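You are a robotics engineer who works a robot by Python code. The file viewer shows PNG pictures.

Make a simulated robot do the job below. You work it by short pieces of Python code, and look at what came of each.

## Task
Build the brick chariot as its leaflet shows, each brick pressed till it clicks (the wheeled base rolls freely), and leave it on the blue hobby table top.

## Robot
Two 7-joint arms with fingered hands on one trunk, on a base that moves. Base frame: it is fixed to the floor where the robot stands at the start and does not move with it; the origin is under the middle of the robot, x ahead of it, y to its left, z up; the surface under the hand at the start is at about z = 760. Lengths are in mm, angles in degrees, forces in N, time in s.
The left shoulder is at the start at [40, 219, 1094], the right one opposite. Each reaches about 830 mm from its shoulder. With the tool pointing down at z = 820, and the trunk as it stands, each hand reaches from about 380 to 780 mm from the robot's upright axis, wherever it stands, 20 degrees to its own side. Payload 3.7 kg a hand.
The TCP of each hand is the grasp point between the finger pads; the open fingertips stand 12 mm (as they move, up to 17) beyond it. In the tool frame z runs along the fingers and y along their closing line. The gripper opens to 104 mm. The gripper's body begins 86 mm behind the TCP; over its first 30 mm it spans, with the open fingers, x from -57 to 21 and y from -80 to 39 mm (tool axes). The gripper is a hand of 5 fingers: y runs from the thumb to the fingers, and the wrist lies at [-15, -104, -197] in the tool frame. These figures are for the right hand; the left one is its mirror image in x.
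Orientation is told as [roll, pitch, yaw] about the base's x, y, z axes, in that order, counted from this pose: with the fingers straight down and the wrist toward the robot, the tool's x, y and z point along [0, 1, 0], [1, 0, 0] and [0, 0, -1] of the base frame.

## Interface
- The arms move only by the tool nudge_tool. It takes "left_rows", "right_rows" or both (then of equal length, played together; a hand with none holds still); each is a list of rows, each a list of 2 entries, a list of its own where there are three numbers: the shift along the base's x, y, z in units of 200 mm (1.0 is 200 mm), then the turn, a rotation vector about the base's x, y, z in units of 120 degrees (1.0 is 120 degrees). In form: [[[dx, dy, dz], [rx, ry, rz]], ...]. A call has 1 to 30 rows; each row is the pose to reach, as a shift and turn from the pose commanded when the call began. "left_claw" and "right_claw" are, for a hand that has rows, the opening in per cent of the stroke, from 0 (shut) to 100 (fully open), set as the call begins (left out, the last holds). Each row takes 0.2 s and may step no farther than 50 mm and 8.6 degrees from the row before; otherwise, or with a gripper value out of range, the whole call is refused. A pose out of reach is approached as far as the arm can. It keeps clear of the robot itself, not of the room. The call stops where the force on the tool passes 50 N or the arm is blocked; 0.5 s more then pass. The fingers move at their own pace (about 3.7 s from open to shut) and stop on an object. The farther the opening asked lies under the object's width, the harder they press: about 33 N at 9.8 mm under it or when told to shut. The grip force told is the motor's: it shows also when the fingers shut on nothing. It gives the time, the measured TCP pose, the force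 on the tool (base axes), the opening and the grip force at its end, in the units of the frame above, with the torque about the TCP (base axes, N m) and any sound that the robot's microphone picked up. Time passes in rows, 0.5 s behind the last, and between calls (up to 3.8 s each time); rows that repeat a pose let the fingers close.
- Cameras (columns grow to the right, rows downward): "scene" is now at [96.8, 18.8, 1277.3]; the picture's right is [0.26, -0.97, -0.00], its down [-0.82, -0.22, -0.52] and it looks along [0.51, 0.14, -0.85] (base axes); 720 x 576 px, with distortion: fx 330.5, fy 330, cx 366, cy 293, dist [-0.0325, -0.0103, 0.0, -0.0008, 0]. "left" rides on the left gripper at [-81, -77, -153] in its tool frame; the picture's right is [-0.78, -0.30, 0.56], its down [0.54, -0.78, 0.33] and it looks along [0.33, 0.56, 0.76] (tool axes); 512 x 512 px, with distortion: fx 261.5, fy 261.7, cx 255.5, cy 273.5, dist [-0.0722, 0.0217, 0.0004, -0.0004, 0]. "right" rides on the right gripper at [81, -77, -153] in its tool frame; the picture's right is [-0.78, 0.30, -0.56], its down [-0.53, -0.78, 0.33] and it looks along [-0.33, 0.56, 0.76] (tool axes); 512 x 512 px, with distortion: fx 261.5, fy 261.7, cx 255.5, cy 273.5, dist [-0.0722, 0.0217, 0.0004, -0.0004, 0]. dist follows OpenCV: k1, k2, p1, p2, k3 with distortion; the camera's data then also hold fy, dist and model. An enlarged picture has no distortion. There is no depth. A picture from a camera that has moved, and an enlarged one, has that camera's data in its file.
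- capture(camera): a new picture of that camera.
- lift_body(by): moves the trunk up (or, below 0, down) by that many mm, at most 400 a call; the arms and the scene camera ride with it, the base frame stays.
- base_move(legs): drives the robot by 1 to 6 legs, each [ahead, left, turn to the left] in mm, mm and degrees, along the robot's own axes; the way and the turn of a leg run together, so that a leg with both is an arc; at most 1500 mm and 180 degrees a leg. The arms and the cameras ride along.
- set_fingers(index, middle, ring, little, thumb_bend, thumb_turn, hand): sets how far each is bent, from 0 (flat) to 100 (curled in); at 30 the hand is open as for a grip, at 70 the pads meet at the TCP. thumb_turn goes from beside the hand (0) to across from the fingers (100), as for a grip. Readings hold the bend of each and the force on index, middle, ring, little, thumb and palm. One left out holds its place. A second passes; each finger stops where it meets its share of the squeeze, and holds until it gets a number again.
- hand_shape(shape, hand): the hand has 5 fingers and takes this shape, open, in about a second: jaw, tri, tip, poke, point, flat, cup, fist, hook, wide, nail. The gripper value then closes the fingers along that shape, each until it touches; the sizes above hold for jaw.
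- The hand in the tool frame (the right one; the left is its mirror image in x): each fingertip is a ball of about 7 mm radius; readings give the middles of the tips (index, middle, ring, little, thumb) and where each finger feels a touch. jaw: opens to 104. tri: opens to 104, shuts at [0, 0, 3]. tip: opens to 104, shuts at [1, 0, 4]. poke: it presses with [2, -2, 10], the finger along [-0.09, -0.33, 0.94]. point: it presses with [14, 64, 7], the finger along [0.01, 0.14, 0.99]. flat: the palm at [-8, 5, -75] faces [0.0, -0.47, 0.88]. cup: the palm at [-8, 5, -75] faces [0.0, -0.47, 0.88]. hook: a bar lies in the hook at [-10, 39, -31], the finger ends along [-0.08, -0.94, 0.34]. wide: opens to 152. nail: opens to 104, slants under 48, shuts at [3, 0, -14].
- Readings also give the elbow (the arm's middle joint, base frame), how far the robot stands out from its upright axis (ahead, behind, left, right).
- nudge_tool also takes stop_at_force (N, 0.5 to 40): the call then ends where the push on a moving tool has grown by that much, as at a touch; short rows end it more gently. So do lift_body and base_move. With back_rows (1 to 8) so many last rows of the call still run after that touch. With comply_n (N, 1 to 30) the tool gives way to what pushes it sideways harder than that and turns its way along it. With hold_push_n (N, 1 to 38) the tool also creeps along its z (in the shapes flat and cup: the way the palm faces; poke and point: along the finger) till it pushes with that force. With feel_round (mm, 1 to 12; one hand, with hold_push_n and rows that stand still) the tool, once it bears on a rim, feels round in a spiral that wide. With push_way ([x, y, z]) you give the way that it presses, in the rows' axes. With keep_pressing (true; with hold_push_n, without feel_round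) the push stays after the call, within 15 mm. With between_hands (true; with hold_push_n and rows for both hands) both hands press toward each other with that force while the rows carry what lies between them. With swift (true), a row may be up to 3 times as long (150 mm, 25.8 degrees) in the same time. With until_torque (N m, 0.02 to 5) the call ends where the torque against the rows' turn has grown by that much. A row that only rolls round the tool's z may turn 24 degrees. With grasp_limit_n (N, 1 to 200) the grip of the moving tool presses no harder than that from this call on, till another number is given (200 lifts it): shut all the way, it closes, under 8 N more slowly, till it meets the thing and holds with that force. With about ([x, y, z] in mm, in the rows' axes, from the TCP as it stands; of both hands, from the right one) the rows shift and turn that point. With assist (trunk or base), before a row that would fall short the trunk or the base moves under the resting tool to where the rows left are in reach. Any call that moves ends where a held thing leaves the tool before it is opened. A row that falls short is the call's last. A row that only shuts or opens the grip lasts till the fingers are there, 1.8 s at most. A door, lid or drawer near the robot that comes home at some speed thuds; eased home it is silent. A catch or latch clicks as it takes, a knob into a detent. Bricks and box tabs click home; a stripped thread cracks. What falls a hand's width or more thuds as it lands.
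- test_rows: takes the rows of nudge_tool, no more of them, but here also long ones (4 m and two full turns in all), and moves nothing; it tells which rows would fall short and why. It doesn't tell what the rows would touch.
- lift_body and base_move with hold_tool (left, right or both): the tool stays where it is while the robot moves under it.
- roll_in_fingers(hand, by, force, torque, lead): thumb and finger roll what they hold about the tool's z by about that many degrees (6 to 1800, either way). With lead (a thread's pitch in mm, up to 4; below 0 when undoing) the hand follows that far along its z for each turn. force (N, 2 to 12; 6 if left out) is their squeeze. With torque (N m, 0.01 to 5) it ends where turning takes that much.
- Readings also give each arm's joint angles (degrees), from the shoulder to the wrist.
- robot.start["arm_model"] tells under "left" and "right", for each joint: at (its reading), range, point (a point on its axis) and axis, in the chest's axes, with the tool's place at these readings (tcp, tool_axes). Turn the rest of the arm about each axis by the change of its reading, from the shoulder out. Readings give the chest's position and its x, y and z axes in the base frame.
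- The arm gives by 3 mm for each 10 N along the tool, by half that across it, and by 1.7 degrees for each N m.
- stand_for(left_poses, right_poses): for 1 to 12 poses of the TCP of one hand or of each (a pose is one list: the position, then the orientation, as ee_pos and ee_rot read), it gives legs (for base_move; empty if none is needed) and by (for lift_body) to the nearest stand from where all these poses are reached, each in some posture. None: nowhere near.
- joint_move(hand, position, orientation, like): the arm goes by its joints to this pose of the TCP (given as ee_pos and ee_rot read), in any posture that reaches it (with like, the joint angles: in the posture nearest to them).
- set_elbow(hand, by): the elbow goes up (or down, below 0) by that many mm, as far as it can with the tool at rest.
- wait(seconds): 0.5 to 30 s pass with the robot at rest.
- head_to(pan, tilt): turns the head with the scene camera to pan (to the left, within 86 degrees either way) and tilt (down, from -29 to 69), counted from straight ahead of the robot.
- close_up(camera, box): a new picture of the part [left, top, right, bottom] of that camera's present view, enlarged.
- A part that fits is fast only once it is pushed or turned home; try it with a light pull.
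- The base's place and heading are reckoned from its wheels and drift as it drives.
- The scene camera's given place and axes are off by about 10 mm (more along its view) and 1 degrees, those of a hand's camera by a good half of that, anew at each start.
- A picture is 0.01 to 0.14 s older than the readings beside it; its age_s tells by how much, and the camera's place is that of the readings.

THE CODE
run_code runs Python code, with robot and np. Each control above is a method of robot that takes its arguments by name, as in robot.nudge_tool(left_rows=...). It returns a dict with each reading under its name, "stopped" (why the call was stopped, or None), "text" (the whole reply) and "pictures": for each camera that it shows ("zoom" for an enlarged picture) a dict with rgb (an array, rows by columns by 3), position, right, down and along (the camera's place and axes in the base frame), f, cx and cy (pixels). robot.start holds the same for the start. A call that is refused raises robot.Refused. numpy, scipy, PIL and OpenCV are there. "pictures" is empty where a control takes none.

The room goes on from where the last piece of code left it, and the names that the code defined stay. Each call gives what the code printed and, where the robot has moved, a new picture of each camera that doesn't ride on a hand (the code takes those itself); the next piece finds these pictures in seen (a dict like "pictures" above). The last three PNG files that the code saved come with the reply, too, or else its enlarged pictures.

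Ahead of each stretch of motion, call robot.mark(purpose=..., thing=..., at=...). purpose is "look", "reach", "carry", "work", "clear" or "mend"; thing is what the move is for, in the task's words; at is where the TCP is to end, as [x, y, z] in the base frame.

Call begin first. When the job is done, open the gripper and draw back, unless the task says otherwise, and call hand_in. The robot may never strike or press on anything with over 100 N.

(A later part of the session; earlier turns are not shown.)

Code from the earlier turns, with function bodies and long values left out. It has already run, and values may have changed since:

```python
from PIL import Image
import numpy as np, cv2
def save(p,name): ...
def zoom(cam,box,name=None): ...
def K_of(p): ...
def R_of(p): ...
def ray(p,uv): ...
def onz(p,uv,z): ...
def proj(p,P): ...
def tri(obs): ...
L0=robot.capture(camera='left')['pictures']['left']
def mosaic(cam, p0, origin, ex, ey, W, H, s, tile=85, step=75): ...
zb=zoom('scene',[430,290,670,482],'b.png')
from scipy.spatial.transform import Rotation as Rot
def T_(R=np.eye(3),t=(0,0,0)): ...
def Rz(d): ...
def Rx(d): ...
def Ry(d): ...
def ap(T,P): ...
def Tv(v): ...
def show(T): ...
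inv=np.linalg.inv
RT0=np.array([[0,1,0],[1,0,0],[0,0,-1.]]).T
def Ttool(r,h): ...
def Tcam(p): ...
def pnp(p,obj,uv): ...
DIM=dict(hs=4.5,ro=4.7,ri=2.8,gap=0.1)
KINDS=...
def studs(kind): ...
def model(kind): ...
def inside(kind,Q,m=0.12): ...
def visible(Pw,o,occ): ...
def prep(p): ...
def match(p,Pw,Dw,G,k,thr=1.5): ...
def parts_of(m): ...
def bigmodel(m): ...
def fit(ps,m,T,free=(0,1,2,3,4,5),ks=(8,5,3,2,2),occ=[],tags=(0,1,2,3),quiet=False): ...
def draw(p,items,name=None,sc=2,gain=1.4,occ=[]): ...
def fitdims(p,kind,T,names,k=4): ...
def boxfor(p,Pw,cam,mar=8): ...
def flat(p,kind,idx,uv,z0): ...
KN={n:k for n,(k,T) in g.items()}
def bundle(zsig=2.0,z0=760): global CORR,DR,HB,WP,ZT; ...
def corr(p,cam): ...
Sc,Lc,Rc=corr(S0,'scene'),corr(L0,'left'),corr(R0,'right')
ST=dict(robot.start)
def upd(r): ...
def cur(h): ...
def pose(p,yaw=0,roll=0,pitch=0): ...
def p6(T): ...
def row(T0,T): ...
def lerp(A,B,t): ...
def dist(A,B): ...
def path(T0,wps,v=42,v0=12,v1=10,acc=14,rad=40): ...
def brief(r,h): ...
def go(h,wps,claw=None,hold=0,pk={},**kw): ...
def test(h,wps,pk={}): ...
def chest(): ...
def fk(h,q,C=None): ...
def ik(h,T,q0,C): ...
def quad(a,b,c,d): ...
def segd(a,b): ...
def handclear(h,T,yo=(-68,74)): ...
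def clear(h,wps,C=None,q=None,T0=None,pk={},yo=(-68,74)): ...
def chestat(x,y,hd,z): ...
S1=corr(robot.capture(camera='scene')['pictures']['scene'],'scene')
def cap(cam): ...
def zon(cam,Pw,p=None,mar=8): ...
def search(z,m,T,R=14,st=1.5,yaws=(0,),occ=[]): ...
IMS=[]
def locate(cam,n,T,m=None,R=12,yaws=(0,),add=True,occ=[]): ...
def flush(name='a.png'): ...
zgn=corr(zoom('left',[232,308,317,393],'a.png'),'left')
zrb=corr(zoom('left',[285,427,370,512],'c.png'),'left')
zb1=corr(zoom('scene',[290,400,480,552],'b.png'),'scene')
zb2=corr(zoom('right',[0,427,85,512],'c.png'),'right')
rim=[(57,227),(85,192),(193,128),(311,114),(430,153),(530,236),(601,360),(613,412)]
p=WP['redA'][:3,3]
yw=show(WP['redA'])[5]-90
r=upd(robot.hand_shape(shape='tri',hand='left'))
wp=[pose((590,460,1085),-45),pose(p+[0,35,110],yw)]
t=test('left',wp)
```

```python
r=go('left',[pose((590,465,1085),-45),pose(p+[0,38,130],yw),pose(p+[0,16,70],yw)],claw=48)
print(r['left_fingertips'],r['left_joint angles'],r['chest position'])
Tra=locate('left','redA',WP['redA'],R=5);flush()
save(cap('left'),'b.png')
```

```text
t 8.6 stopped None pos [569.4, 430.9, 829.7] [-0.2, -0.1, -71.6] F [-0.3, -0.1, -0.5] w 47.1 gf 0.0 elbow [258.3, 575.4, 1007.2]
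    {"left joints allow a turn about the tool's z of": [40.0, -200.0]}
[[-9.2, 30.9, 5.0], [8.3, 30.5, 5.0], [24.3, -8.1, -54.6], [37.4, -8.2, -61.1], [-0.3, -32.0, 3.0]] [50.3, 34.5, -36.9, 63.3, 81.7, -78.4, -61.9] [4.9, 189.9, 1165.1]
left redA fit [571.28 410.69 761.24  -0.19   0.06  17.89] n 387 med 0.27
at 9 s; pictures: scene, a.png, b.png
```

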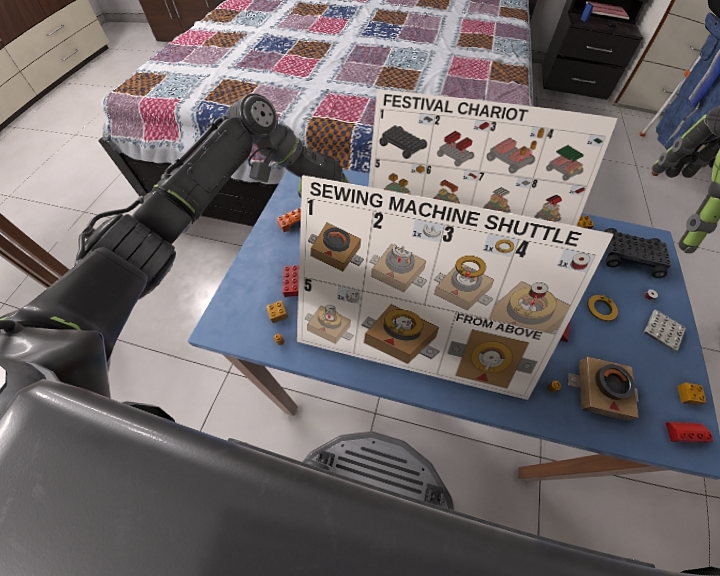

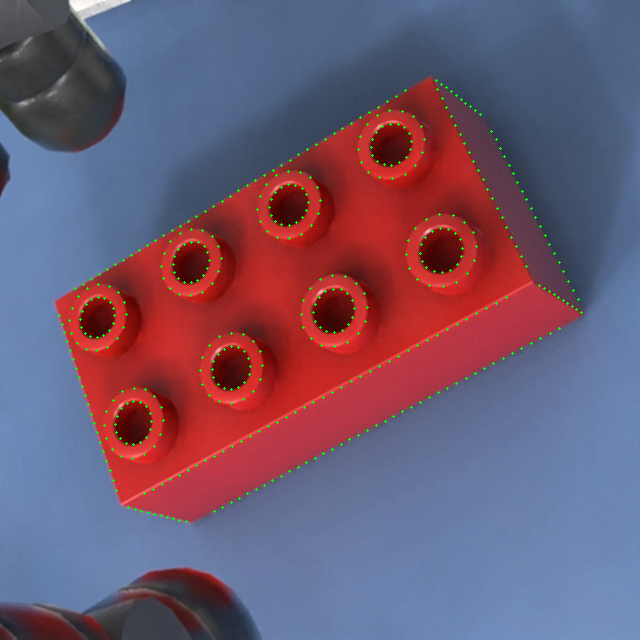

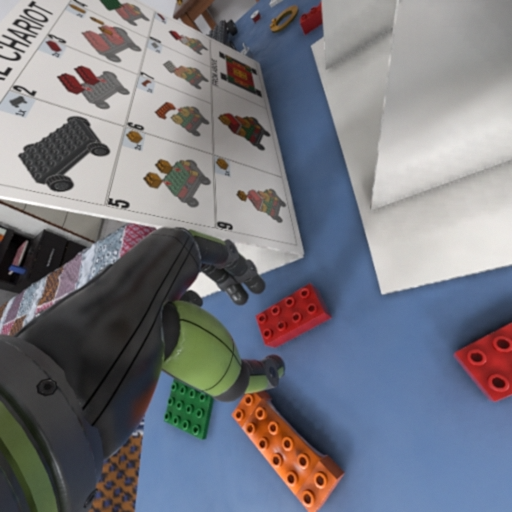

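```python
locate('left','arch',WP['arch'],R=5);locate('left','green',WP['green'],R=5);IMS.clear()
s=bundle()
Tra=locate('left','redA',Tra,R=3,add=False);IMS.clear()
def flatten(T,z=None):
    s=show(T);return T_(Rz(s[5]),[s[0],s[1],s[2] if z is None else z])
def grasp_pose(To,dyaw,h,off=(0,0),roll=0):
    To=flatten(To);return pose(ap(To,[off[0],off[1],h]),show(To)[5]+dyaw,roll)
G=grasp_pose(flatten(Tra,(Tra[2,3]+ZT)/2),-90,18);print(p6(G))
r=go('left',[T_(t=(0,2,25))@G,G],pk=dict(v=20,v1=6,acc=8))
Tra=locate('left','redA',Tra,R=0,add=False);print('in tool',show(T_(RT0)@inv(cur('left'))@Tra));flush()
```

```text
left arch fit [589.8  514.22 761.13  -0.1   -0.87  48.33] n 515 med 0.31
left green fit [703.77 464.7  761.09  -0.12  -0.29 -13.93] n 498 med 0.25
scene [-3.5   0.12  9.04 -0.69 -0.69 -0.65] +- [1.79 1.44 1.24 0.08 0.12 0.17]
left [-3.32 -2.9  -6.25 -0.01  0.16 -0.29] +- [0.6  0.67 0.94 0.12 0.1  0.14]
right [-2.28 -5.36  7.69  0.04 -0.26  0.77] +- [0.58 0.67 1.21 0.14 0.09 0.16]
table 761.1499214680624 0.8128119082610339 base h 21.619460567545627 rms 0.6438108296793708
left redA fit [570.41 411.2  761.79  -0.15   0.14  17.9 ] n 390 med 0.30
[570.4102719392226, 411.196141221355, 779.4681292951852, 0.0, 0.0, -72.0958319919253]
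t 10.0 stopped None pos [572.4, 409.9, 779.1] [-0.1, 0.4, -72.6] F [0.0, 0.5, -0.5] w 47.1 gf 0.0 elbow [260.3, 554.9, 990.7]
    {"left joints allow a turn about the tool's z of": [30.0, -190.0]}
left redA fit [568.22 412.97 763.01   2.2    4.08  13.87] n 26 med 0.36
in tool [ -4.06  -3.04 -16.12   1.81   3.95  86.44]
at 10 s; pictures: scene, a.png
```

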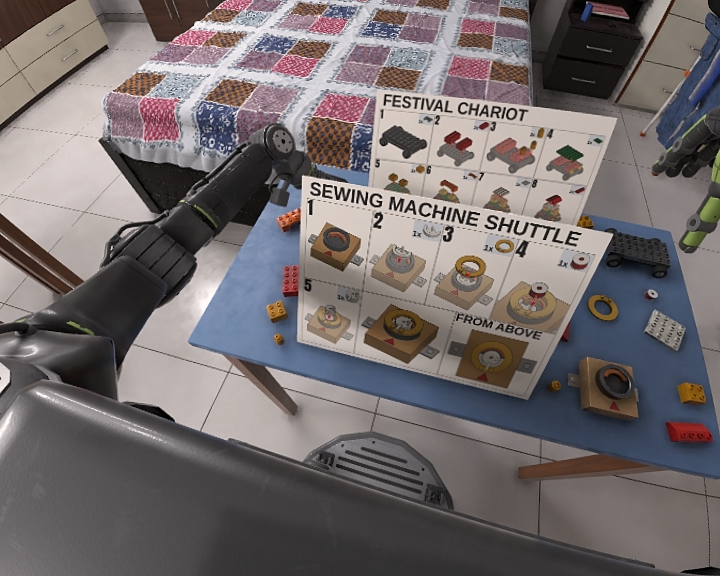

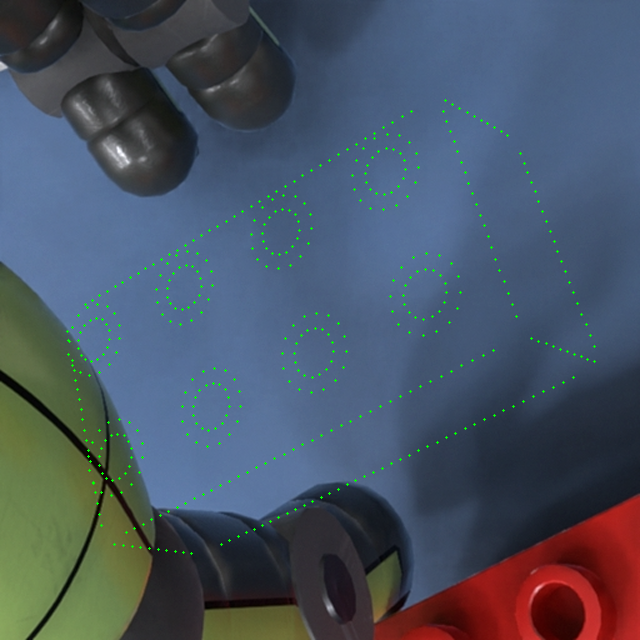

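```python
print(r['text'])
L2=cap('left');Image.fromarray(cv2.resize(L2['rgb'],None,fx=2,fy=2,interpolation=cv2.INTER_CUBIC)).save('a.png')
z2=corr(zoom('left',[230,320,420,510],'b.png'),'left')
```

```text
time: 10.0
left_ee_pos: [572.4, 409.9, 779.1]
left_ee_rot: [-0.1, 0.4, -72.6]
left_force: [0.0, 0.5, -0.5]
left_moment: [-0.02, 0.0, 0.02]
left_grip_width: 47.1
left_gripper_force: 0.0
left_shape: tri
left_bend: [52.0, 52.0, 95.0, 96.0, 53.0, 100.0]
left_finger forces: [0.1, 0.0, 0.1, 0.0, 0.1, 0.1]
left_fingertips: [[-9.2, 30.9, 5.0], [8.3, 30.5, 5.0], [24.3, -8.1, -54.6], [37.4, -8.2, -61.1], [-0.3, -32.0, 3.0]]
left_joint angles: [48.3, 29.9, -38.2, 57.2, 79.7, -73.9, -66.6]
left_elbow: [260.3, 554.9, 990.7]
right_ee_pos: [440.0, -35.5, 1102.0]
right_ee_rot: [0.1, 0.2, -0.2]
right_force: [-0.3, 0.2, -0.1]
right_moment: [-0.01, -0.02, 0.01]
right_grip_width: 103.7
right_gripper_force: 0.0
right_shape: jaw
right_bend: [30.0, 30.0, 30.0, 30.0, 30.0, 97.0]
right_finger forces: [0.0, 0.0, 0.1, 0.0, 0.0, 0.0]
right_fingertips: [[6.5, 58.2, 3.6], [-11.4, 60.1, 4.1], [-28.1, 59.0, -0.2], [-42.4, 56.8, -18.0], [0.0, -59.1, 1.4]]
right_joint angles: [74.3, 50.8, -40.4, 124.3, -113.8, 109.5, -124.7]
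right_elbow: [245.6, -267.6, 1122.8]
left joints allow a turn about the tool's z of: [30.0, -190.0]
trunk travel left (down, up): [-403.0, 69.0]
robot x, y, heading: [2.3, 193.7, -0.2]
stands out: [637.0, 341.0, 441.0, 534.0]
chest position: [5.0, 189.8, 1165.0]
chest axes: [[1.0, -0.0041, -0.0025], [0.0041, 1.0, 0.0001], [0.0025, -0.0002, 1.0]]
head pan, tilt: [15.0, 58.3]
at 10 s; pictures: a.png, b.png
```

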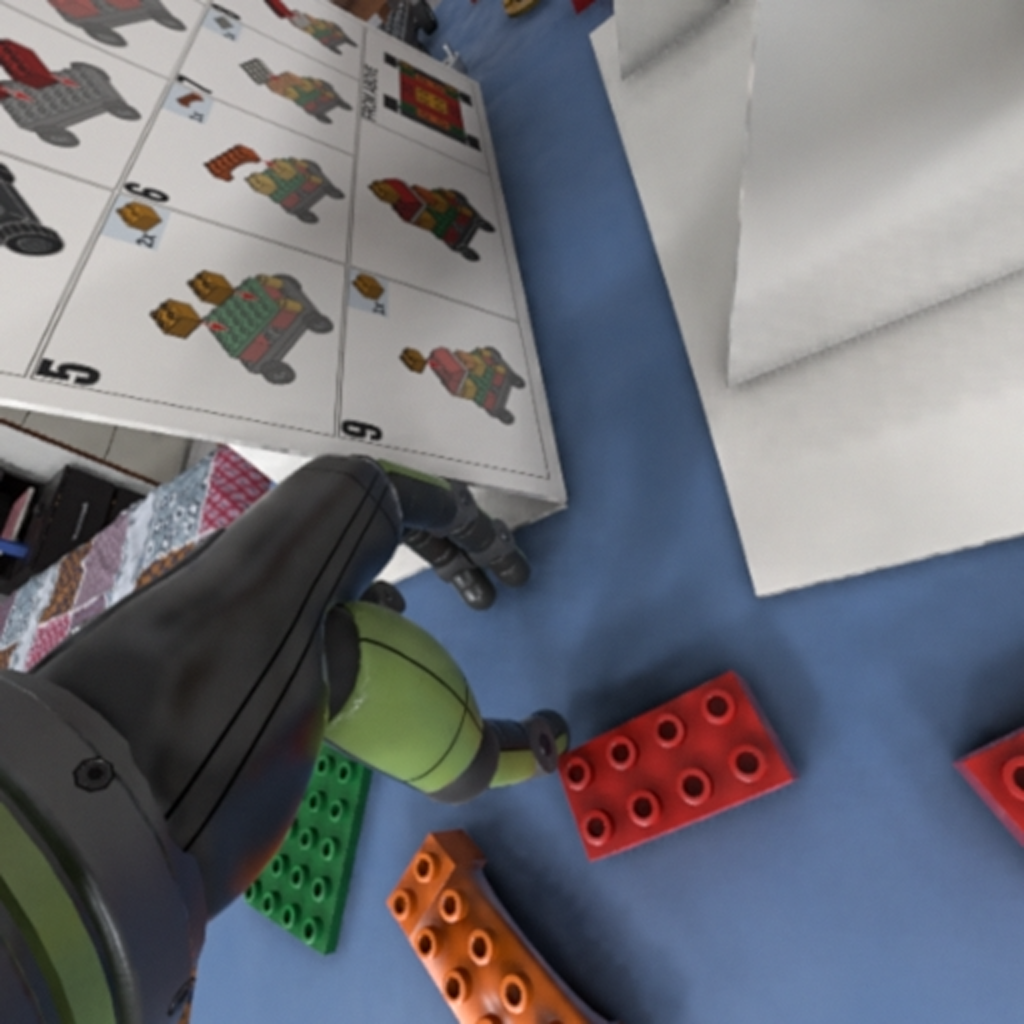

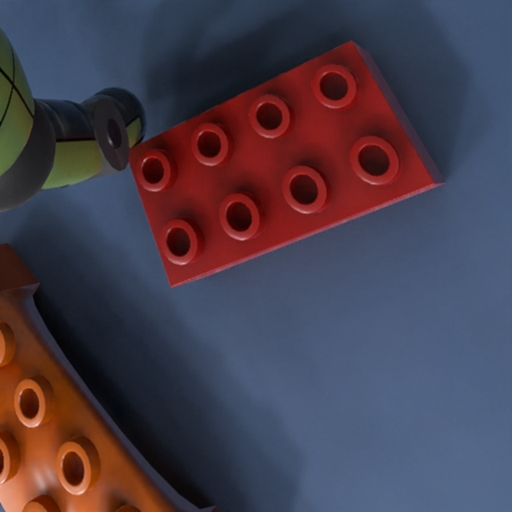

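```python
KN['redA2']='red'
Tra=locate('left','redA2',flat(z2,'red',[0,7],[(334,86),(179,241)],ZT),R=0);flush()
G=grasp_pose(flatten(Tra,(Tra[2,3]+ZT)/2),-90,18);print(p6(G))
wp=[T_(t=(0,0,34))@cur('left'),T_(t=(0,0,34))@G,G]
clear('left',wp,yo=(-45,50),pk=dict(rad=10));
```

```text
left redA2 fit [525.86 453.56 760.42  -0.14   0.2   17.49] n 396 med 0.36
[525.8600008553213, 453.5583837183737, 778.7828450836116, 0.0, 0.0, -72.51045899123216]
{'fing': 11, 'thumb': 59, 'body': 30, 'cam': 43, 'upper': 141, 'fore': 75, 'ik': 0} q [ 40.  39. -35.  70.  83. -74. -65.] elbow [219. 601. 982.] wrist [509. 558. 976.]
at 10 s; pictures: a.png
```

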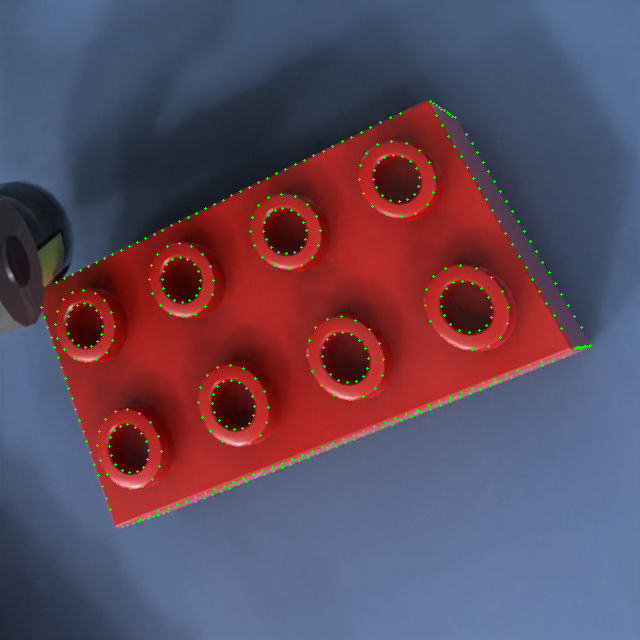

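```python
robot.mark(purpose='mend',thing='red 2x4 brick',at=G[:3,3].tolist())
r=go('left',[T_(t=(2,0,36))@cur('left'),T_(t=(0,0,36))@G,G],pk=dict(v=24,v1=6,acc=8,rad=14))
def inhand_show(h,T): return show(T_(RT0)@inv(cur(h))@T)
Tra=locate('left','redA2',Tra,R=4);print('in tool',inhand_show('left',Tra));flush()
```

```text
t 12.0 stopped None pos [525.8, 455.8, 780.1] [0.0, -0.4, -72.5] F [0.2, -0.2, 0.1] w 47.1 gf 0.0 elbow [217.1, 599.3, 981.2]
    {"left joints allow a turn about the tool's z of": [70.0, -240.0]}
left redA2 fit [525.65 454.28 760.82  -0.07  -0.02  17.52] n 356 med 0.27
in tool [  1.27  -0.6  -19.29   0.33  -0.02  90.02]
at 12 s; pictures: scene, a.png
```

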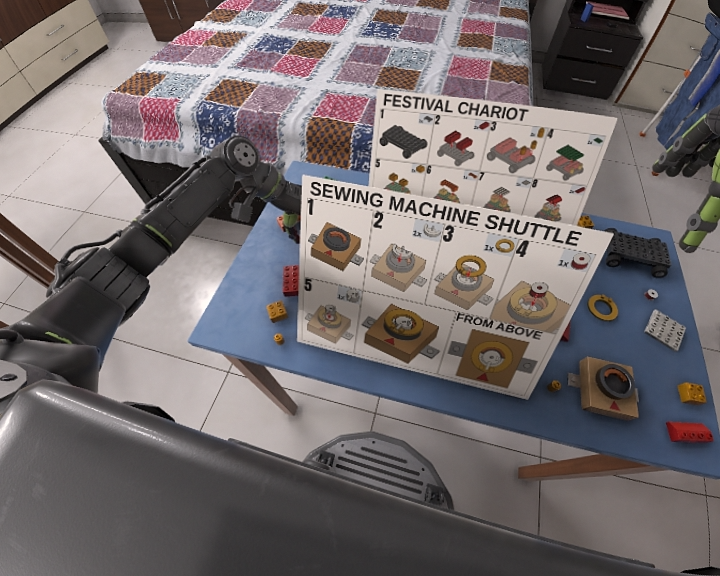

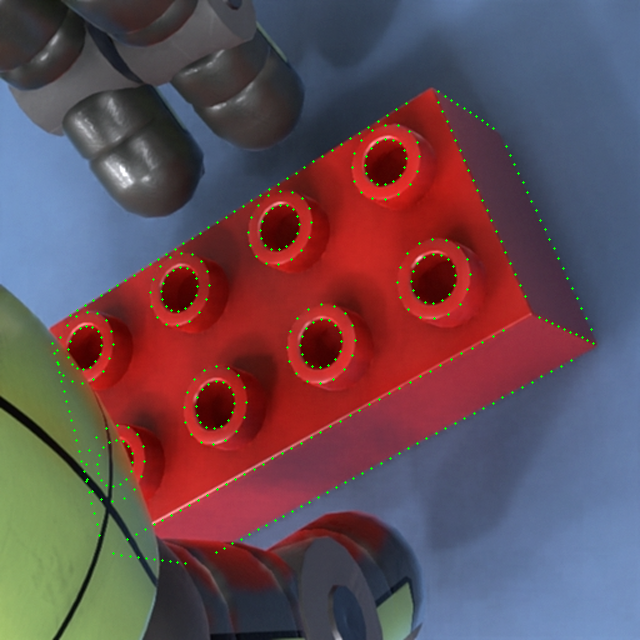

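```python
robot.mark(purpose='reach',thing='red 2x4 brick',at=G[:3,3].tolist())
G=grasp_pose(Tra,-90,18)
r=go('left',[G],claw=18,hold=4)
print(r['left_fingertips'],r['left_finger forces'],r['left_moment'])
T=locate('left','redA2',Tra,R=3,add=False);print('in tool',inhand_show('left',T));flush();HOLD=inv(cur('left'))@T
```

```text
t 13.5 stopped None pos [526.5, 454.2, 777.4] [0.1, 0.2, -72.4] F [0.4, 0.1, -0.2] w 23.0 gf 21.8 elbow [219.0, 601.3, 983.9]
    {'left_mean force': [-0.16, 0.2, 0.05], 'left_touch': [[-9.6, 16.2, 4.1], [7.6, 16.1, 4.5], None, None, [-0.5, -16.2, 3.2]], 'right_mean force': [0.22, 0.08, -0.08], "left joints allow a turn about the tool's z of": [70.0, -240.0]}
[[-8.8, 19.5, 3.6], [7.9, 19.6, 4.9], [25.5, -8.6, -62.3], [35.8, -7.8, -67.8], [-0.6, -20.5, 2.7]] [11.8, 12.7, 0.0, 0.0, 24.4, 0.1] [-0.05, 0.0, 0.01]
left redA2 fit [524.81 453.41 760.73   0.34  -0.08  16.9 ] n 326 med 0.31
in tool [  0.3   -1.88 -16.67   0.14   0.02  89.3 ]
at 13 s; pictures: scene, a.png
```

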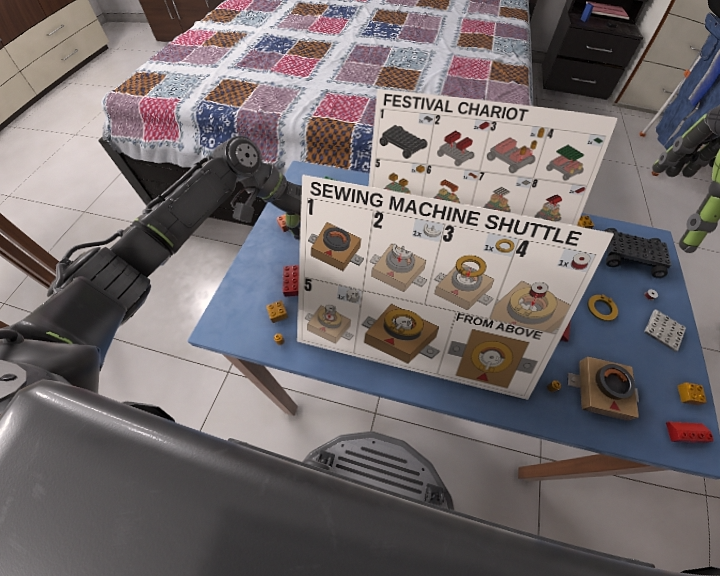

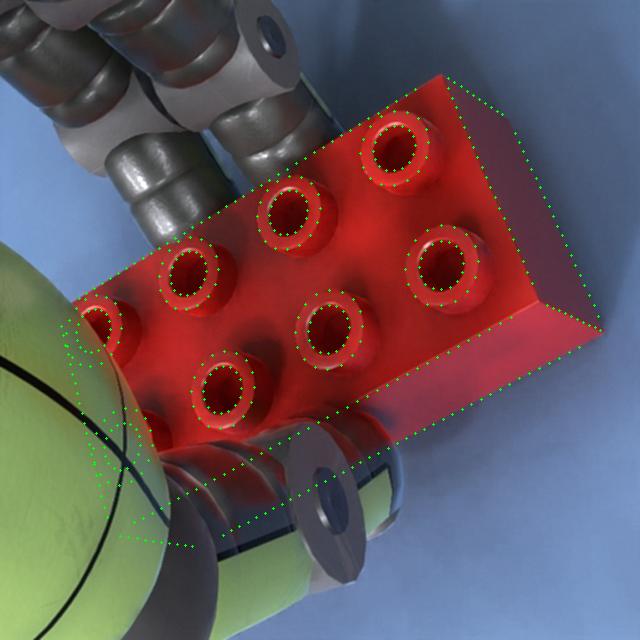

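```python
robot.mark(purpose='carry',thing='red 2x4 brick',at=[688,-269,809])
c=cur('left');wp=[T_(t=(0,3,50))@c,pose((535,500,950),-66),pose((520,560,1095),-58)]
clear('left',wp,yo=(-45,50));
r=go('left',wp)
robot.mark(purpose='look',thing='floor on the way to the wheeled base',at=r['left_ee_pos'])
r=upd(robot.head_to(pan=-80,tilt=55))
```

```text
{'fing': 65, 'thumb': 103, 'body': 78, 'cam': 71, 'upper': 203, 'fore': 112, 'ik': 0} q [  72.   52.  -29.   72.   90. -103.  -41.] elbow [ 240.  653. 1119.] wrist [ 477.  657. 1292.]
t 16.8 stopped None pos [520.9, 559.8, 1095.3] [0.0, -0.1, -58.0] F [-0.2, -0.9, -0.4] w 24.9 gf 23.1 elbow [240.3, 654.9, 1119.5]
    {'left_touch': [[-9.4, 15.8, 4.5], [8.8, 16.4, 3.3], None, None, [1.0, -16.4, 3.0]], "left joints allow a turn about the tool's z of": [40.0, -200.0]}
at 19 s; pictures: scene
```

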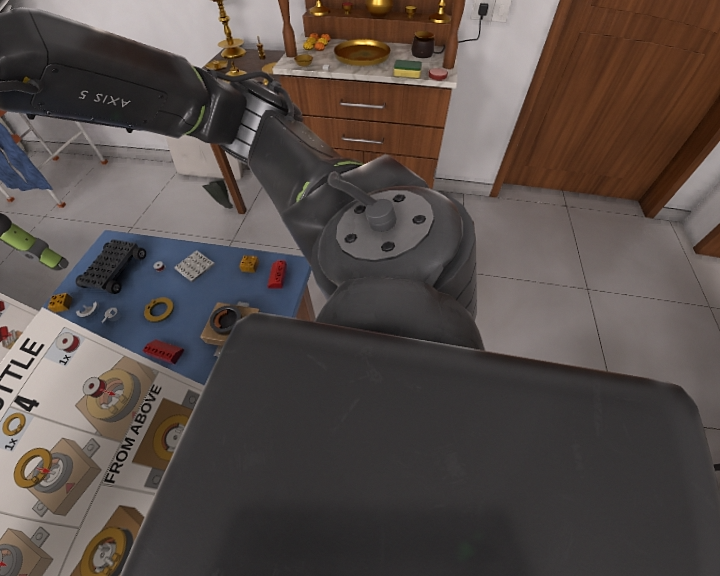

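```python
robot.mark(purpose='carry',thing='red 2x4 brick',at=[688,-269,809])
r=upd(robot.head_to(pan=32,tilt=55))
r=upd(robot.base_move(legs=[[-20,-555,0],[8,-50,-35]]));STAND=2;print(r['text'])
T=locate('left','held',cur('left')@HOLD,m='red',R=0,add=False);print('in tool',inhand_show('left',T));HOLD=inv(cur('left'))@T
for n in ('base','white'): locate('scene',n,WP[n],R=15)
flush()
```

```text
time: 26.3
left_ee_pos: [607.4, -407.9, 1096.0]
left_ee_rot: [-0.1, -0.2, -93.2]
left_force: [0.3, 0.1, 0.8]
left_moment: [0.01, -0.05, -0.03]
left_grip_width: 25.1
left_gripper_force: 22.9
left_shape: tri
left_bend: [60.0, 60.0, 100.0, 100.0, 59.0, 100.0]
left_finger forces: [10.4, 9.6, 0.0, 0.0, 20.1, 0.1]
left_fingertips: [[-7.2, 19.5, 3.8], [9.5, 19.9, 4.0], [24.7, -4.6, -65.4], [37.6, -5.9, -71.0], [0.5, -20.5, 1.6]]
left_touch: [[-8.4, 15.6, 4.7], [8.8, 15.7, 3.4], -, -, [1.9, -15.9, 3.2]]
left_joint angles: [71.8, 52.6, -28.7, 72.9, 90.1, -102.9, -40.7]
left_elbow: [431.0, -171.6, 1117.4]
right_ee_pos: [197.1, -847.7, 1102.0]
right_ee_rot: [0.1, 0.0, -35.3]
right_force: [0.0, -0.3, -0.3]
right_moment: [-0.03, 0.04, -0.03]
right_grip_width: 103.7
right_gripper_force: 0.1
right_shape: jaw
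right_bend: [30.0, 30.0, 30.0, 30.0, 30.0, 97.0]
right_finger forces: [0.1, 0.1, 0.0, 0.0, 0.0, 0.1]
right_fingertips: [[6.5, 58.2, 3.6], [-11.4, 60.1, 4.1], [-28.1, 59.0, -0.2], [-42.4, 56.8, -18.0], [0.0, -59.1, 1.4]]
right_joint angles: [74.4, 50.8, -40.4, 124.1, -113.7, 109.5, -124.8]
right_elbow: [-94.2, -929.1, 1122.3]
trunk travel left (down, up): [-402.0, 69.0]
robot x, y, heading: [-31.3, -412.2, -35.3]
stands out: [582.0, 342.0, 540.0, 532.0]
chest position: [-28.1, -412.7, 1164.5]
chest axes: [[0.8148, -0.5797, -0.0021], [0.5797, 0.8148, -0.0013], [0.0024, -0.0002, 1.0]]
head pan, tilt: [32.0, 55.0]
left held fit [ 607.68 -409.51 1077.5     0.24   -0.23   -3.21] n 318 med 0.36
in tool [  1.52   0.4  -18.51   0.44  -0.33  89.99]
scene base fit [ 690.74 -235.1   783.83    0.11   -0.12   -0.98] n 1140 med 0.15
scene white fit [ 511.68 -280.4   761.98    0.11   -0.06  -25.44] n 652 med 0.15
at 26 s; pictures: scene
```

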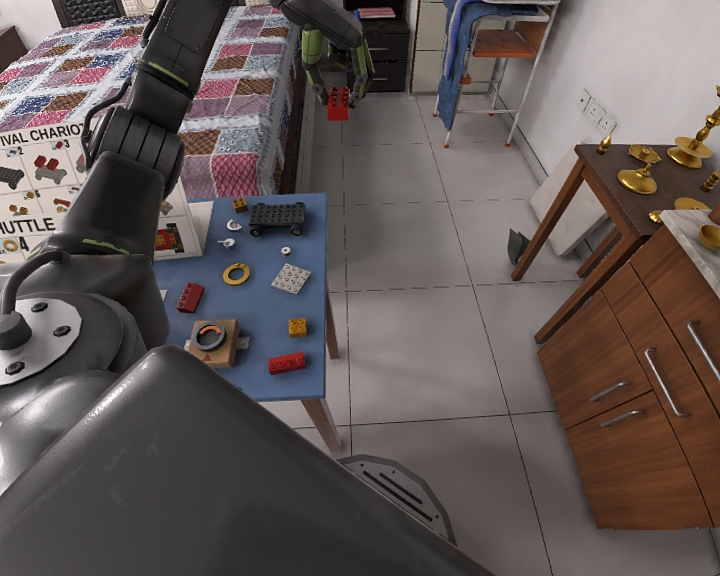

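```python
ASM=[('base',np.eye(4))]
SLOT=dict(red1=('red',T_(t=(0,-32,9.6))),red2=('red',T_(t=(0,32,9.6))),
 rn1=('rnd',T_(t=(24,56,9.6))),rn2=('rnd',T_(t=(-24,56,9.6))),green=('green',T_(t=(0,0,28.8))),
 ya=('yel',T_(t=(0,-32,35.2))),yb=('yel',T_(t=(0,32,35.2))),arch=('arch',T_(t=(0,0,54.4))),white=('white',T_(t=(0,0,73.6))),
 sa=('slope',T_(t=(0,-16,80))),sb=('slope',T_(Rz(180),(0,16,80))),top=('yel',T_(t=(0,0,99.2))))
def target(h,TB,slot,up=0,sym=180,want=None):
    B=TB@SLOT[slot][1];c=cur(h) if want is None else pose((0,0,0),want)
    C=[T_(t=(0,0,up))@B@T_(Rz(a))@inv(HOLD) for a in range(0,360,sym)]
    return min(C,key=lambda T:Rot.from_matrix(T[:3,:3]@c[:3,:3].T).magnitude())
TB=T_(Rz(-1),(690,-235.5,783))
G=target('left',TB,'red1',up=18);print(p6(G))
wp=[T_(t=(-6,0,80))@G,G]
clear('left',wp,yo=(-45,50));t=test('left',wp)
if 'every row is in reach' in t:
    r=go('left',wp)
    z=zon('left',ap(TB,model('base')[0]));draw(z,[('base',TB),('red',cur('left')@HOLD)],'a.png')
```

```text
[689.1753502274037, -265.8233307107006, 829.0990176132193, -0.32579924802696597, -0.4448148484326682, -90.98961021791408]
{'fing': 202, 'thumb': 157, 'body': 63, 'cam': 126, 'upper': 63, 'fore': 55, 'ik': 0} q [ 55.  51. -28.  28.  89. -86. -91.] elbow [ 416. -163. 1060.] wrist [ 707. -160. 1026.]
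11 rows: every row is in reach
left fingertips at the last pose, as now bent (base frame): [[680.0, -286.0, 826.0], [697.0, -286.0, 826.0], [714.0, -262.0, 895.0], [726.0, -260.0, 900.0], [690.0, -245.0, 827.0]]
t 29.4 stopped None pos [687.3, -266.3, 827.6] [-0.3, -0.3, -90.8] F [0.3, -0.3, -0.8] w 25.1 gf 23.2 elbow [411.3, -159.7, 1056.3]
    {'left_touch': [[-8.3, 16.5, 3.4], [11.2, 16.2, 3.9], None, None, [-0.1, -16.0, 3.2]], "left joints allow a turn about the tool's z of": [0.0, -200.0]}
at 29 s; pictures: scene, a.png
```

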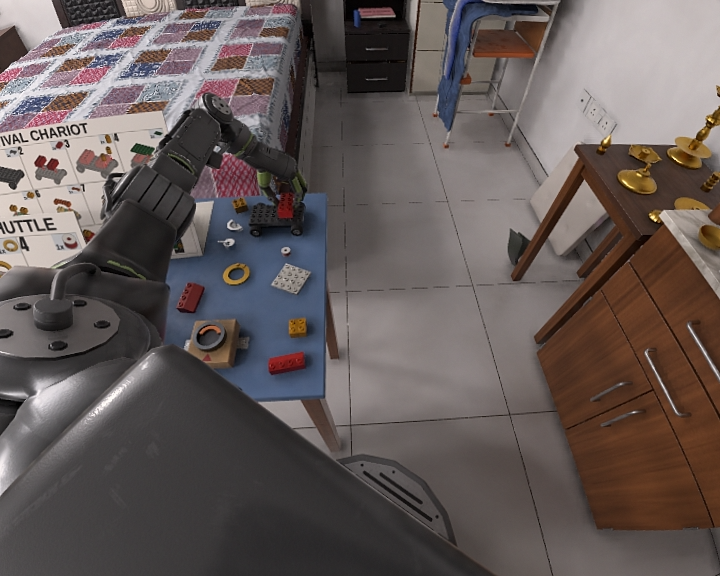

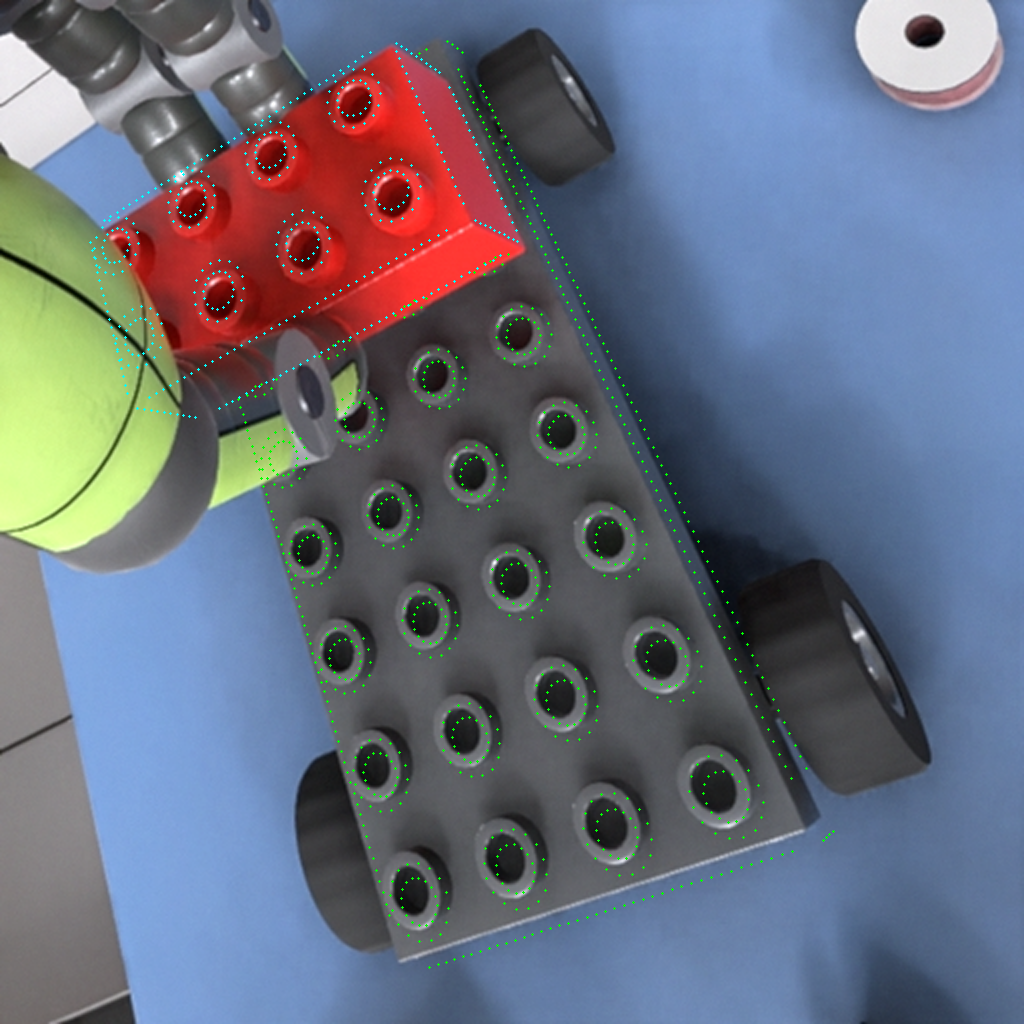

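```python
def handocc(h):
    T=cur(h);m=np.array([-1,1,1] if h=='left' else [1,1,1]);tp=np.array(ST[h+'_fingertips']);o=[]
    t=tp[4];chain=[(t,8.5),(t+[0,-8,-14],10.5),(t*[1,.6,0]+[0,-28,-38],14),(m*[0,-42,-70]+t*[0,.2,0],22),(m*[0,-40,-100],24)]
    for (a,ra),(b,rb) in zip(chain,chain[1:]):
        for s in (0,.5): o.append(('ball',np.r_[ap(T,a*(1-s)+b*s),ra*(1-s)+rb*s]))
    for t in tp[:2]:
        if t[2]>-15:
            for s in range(4): o.append(('ball',np.r_[ap(T,t+np.array([0,5,-9])*s),7.5+(s>0)]))
    return o
def symerr(TB,slot,Th,sym=180):
    E=[inv(TB@SLOT[slot][1])@Th@T_(Rz(a)) for a in range(0,360,sym)]
    return min(E,key=lambda T:Rot.from_matrix(T[:3,:3]).magnitude())
def measure(h,slot,sym=180,cam=None,R=4,keep=True):
    global TB,HOLD
    cam=cam or h;k=SLOT[slot][0];ho=handocc(h)
    Th=locate(cam,'held',cur(h)@HOLD,m=k,R=3 if cam==h else 5,add=False,occ=ho)
    Tb=locate(cam,'asm',TB,m=ASM,R=R,add=False,occ=ho+[(k,Th)])
    print('  brick vs slot',show(symerr(Tb,slot,Th,sym)),' in tool',inhand_show(h,Th))
    if keep: TB=Tb;HOLD=inv(cur(h))@Th
    return Tb,Th
measure('left','red1',cam='scene',keep=False);flush('b.png')
Tb,Th=measure('left','red1');flush()
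z=zon('left',ap(Th,model('red')[0]))
for tg in ((0,),(0,1),(0,1,2),(0,1,2,3)): print(tg,show(symerr(TB,'red1',fit(z,'red',Th,ks=(3,2,2),tags=tg,occ=handocc('left'),quiet=True))))
d0=dict(DIM);T=fitdims(z,'red',Th,['hs','gap','ro','ri','H'],k=3);DIM.update(d0);KINDS['red']=(4,2,19.2)
```

```text
scene held fit [ 686.45 -264.86  812.23   -0.03    0.2    -0.6 ] n 366 med 0.22
scene asm fit [ 689.65 -235.66  785.02    0.11   -0.05   -0.99] n 833 med 0.18
  brick vs slot [-2.67  2.8  17.66 -0.14  0.24  0.39]  in tool [ -1.51  -0.79 -15.37   0.27  -0.1   90.2 ]
left held fit [ 687.24 -266.07  809.79    0.17    0.24   -0.48] n 307 med 0.32
left asm fit [ 691.12 -236.88  782.13    0.17   -0.01   -1.06] n 723 med 0.19
  brick vs slot [-3.33  2.83 18.15  0.    0.26  0.59]  in tool [ -0.33   0.03 -17.81   0.47  -0.06  90.33]
(0,) [-3.72  2.98 18.54 -0.11  0.63  0.32]
(0, 1) [-3.41  2.75 18.14 -0.15  0.4   0.42]
(0, 1, 2) [-3.3   2.77 18.06 -0.06  0.23  0.58]
(0, 1, 2, 3) [-3.17  2.57 17.86 -0.29  0.13  0.6 ]
{'hs': np.float64(4.27), 'gap': np.float64(0.23), 'ro': np.float64(4.63), 'ri': np.float64(2.89), 'H': np.float64(18.98)} [ 687.39 -266.27  809.65    0.06    0.18   -0.46] 0.18513079715310912
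at 29 s; pictures: b.png, a.png
```

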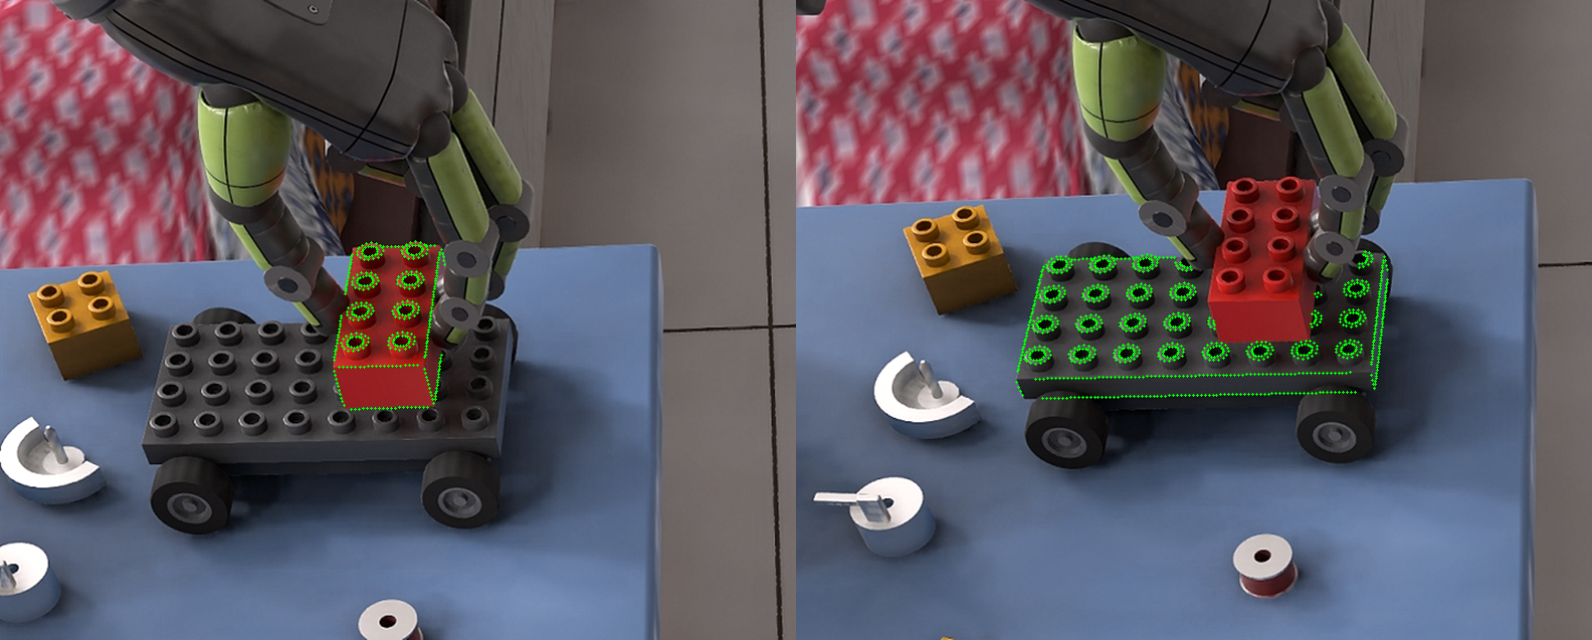

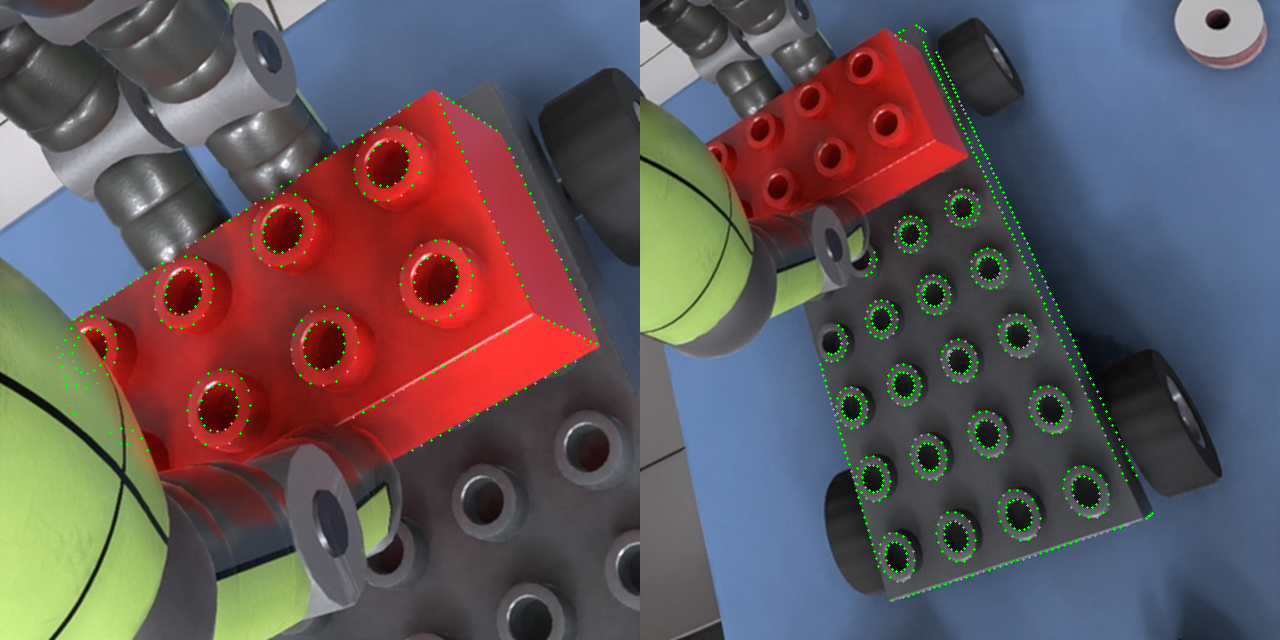

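```python
G=T_(t=(-0.2,0,0))@target('left',TB,'red1',up=7)
c0=cap('left')['_raw'];e0=cur('left')
r=go('left',[T_(t=(0,0,5))@G,G],pk=dict(v=7,v0=6,v1=4,acc=3,rad=2))
c1=cap('left')['_raw'];e1=cur('left')
print('asked',G[:3,3]-e0[:3,3],'read',e1[:3,3]-e0[:3,3],'by camera',(c1@inv(c0)@e0)[:3,3]-e0[:3,3],list(r['pictures']))
for e,c in ((Ttool(robot.start,'left'),Tcam(L0)),(e0,c0),(e1,c1)): print(show(inv(e)@c))
Tb,Th=measure('left','red1',R=2);flush()
```

```text
t 30.4 stopped None pos [690.9, -269.0, 819.6] [-0.1, -0.3, -91.7] F [-0.1, 0.7, -0.2] w 25.1 gf 23.2 elbow [420.7, -175.5, 1063.1]
    {'left_touch': [[-9.3, 15.6, 4.0], [10.8, 15.6, 4.3], None, None, [0.0, -15.8, 2.5]], "left joints allow a turn about the tool's z of": [0.0, -200.0]}
asked [  3.    -2.83 -11.15] read [ 3.6 -2.7 -8. ] by camera [ 4.93 -4.54 -9.24] []
[ -81.63  -77.11 -151.62   23.48  -33.88 -159.01]
[ -80.79  -76.69 -152.08   23.44  -33.87 -159.07]
[ -79.36  -75.3  -150.66   23.7   -33.88 -159.32]
left held fit [ 692.2  -270.67  800.49    0.01    0.23   -1.31] n 297 med 0.34
left asm fit [ 691.59 -238.87  782.71   -0.13    0.03   -1.07] n 730 med 0.20
  brick vs slot [ 1.19  0.17  8.11  0.14  0.2  -0.24]  in tool [  1.53   1.38 -19.11   0.31   0.13  90.39]
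at 30 s; pictures: scene, a.png
```

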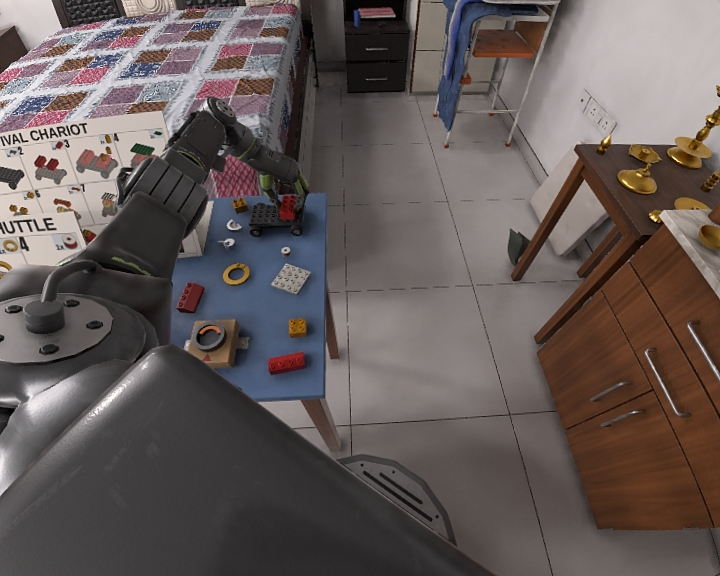

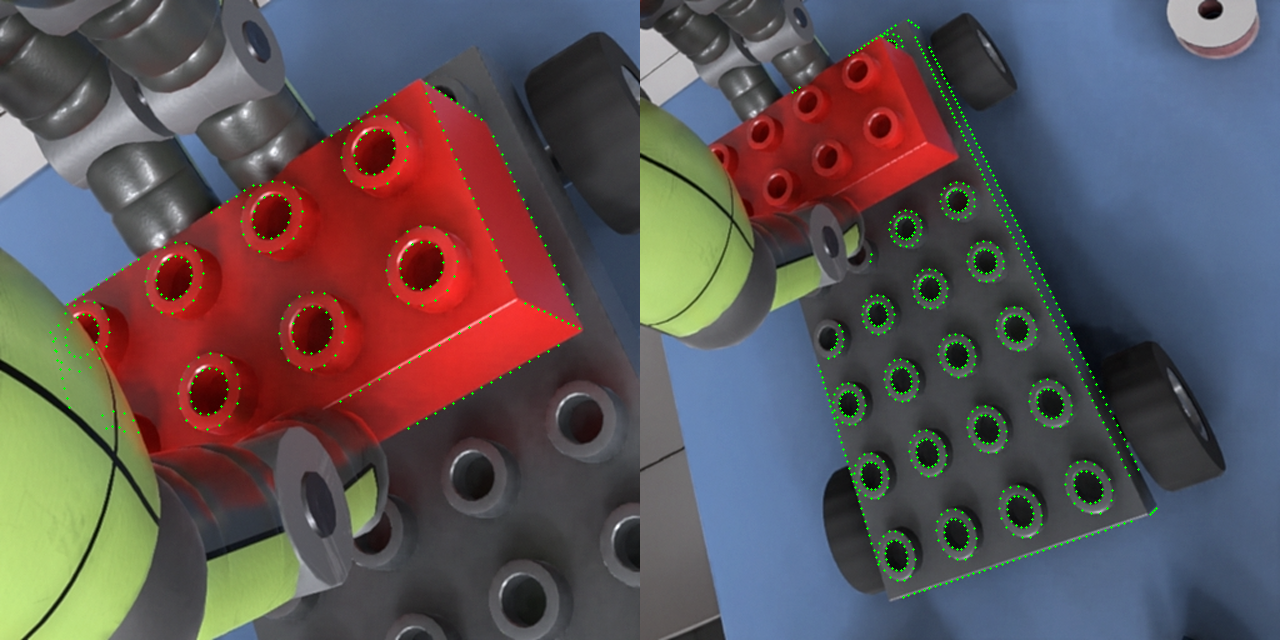

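```python
G=T_(t=(-0.2,0,0))@target('left',TB,'red1',up=0)
robot.mark(purpose='work',thing='red 2x4 brick',at=G[:3,3].tolist())
def rowsto(h,Ts,**kw):
    c=cur(h);r=upd(robot.nudge_tool(**{h+'_rows':[row(c,T) for T in Ts]},**kw));brief(r,h);return r
up=lambda T,z:T_(t=(0,0,z))@T
r=rowsto('left',[up(G,z) for z in (6.5,5,3.5,2,0.5,-1)],stop_at_force=5)
print(r['left_moment'],r['left_finger forces'])
Tb,Th=measure('left','red1',R=2);flush()
```

```text
t 32.3 stopped stopped in row 6 (left hand): the force on the tool changed by as much as was asked; the commanded pose now lies on the row's line, as far along as the tool got pos [690.5, -269.1, 813.6] [0.2, -0.7, -91.4] F [0.2, 0.1, 0.4] w 25.2 gf 24.0 elbow [415.8, -174.7, 1061.0]
    {'left_touch': [[-9.0, 16.4, 3.6], [10.9, 15.9, 3.7], None, None, [0.0, -16.3, 3.1]], "left joints allow a turn about the tool's z of": [0.0, -200.0], 'stopped in row 6 (left hand)': "the force on the tool changed by as much as was asked; the commanded pose now lies on the row's line, as far along as the tool got"}
[0.01, 0.02, 0.01] [11.2, 10.0, 0.0, 0.1, 21.2, 0.0]
left held fit [ 692.55 -269.82  795.53   -0.4    -0.01   -0.87] n 300 med 0.32
left asm fit [ 693.11 -237.82  782.59    0.15   -0.01   -0.82] n 696 med 0.18
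  brick vs slot [-0.11  0.03  3.42 -0.55  0.   -0.05]  in tool [  0.44   2.   -18.09   0.3    0.19  90.53]
at 32 s; pictures: scene, a.png
```

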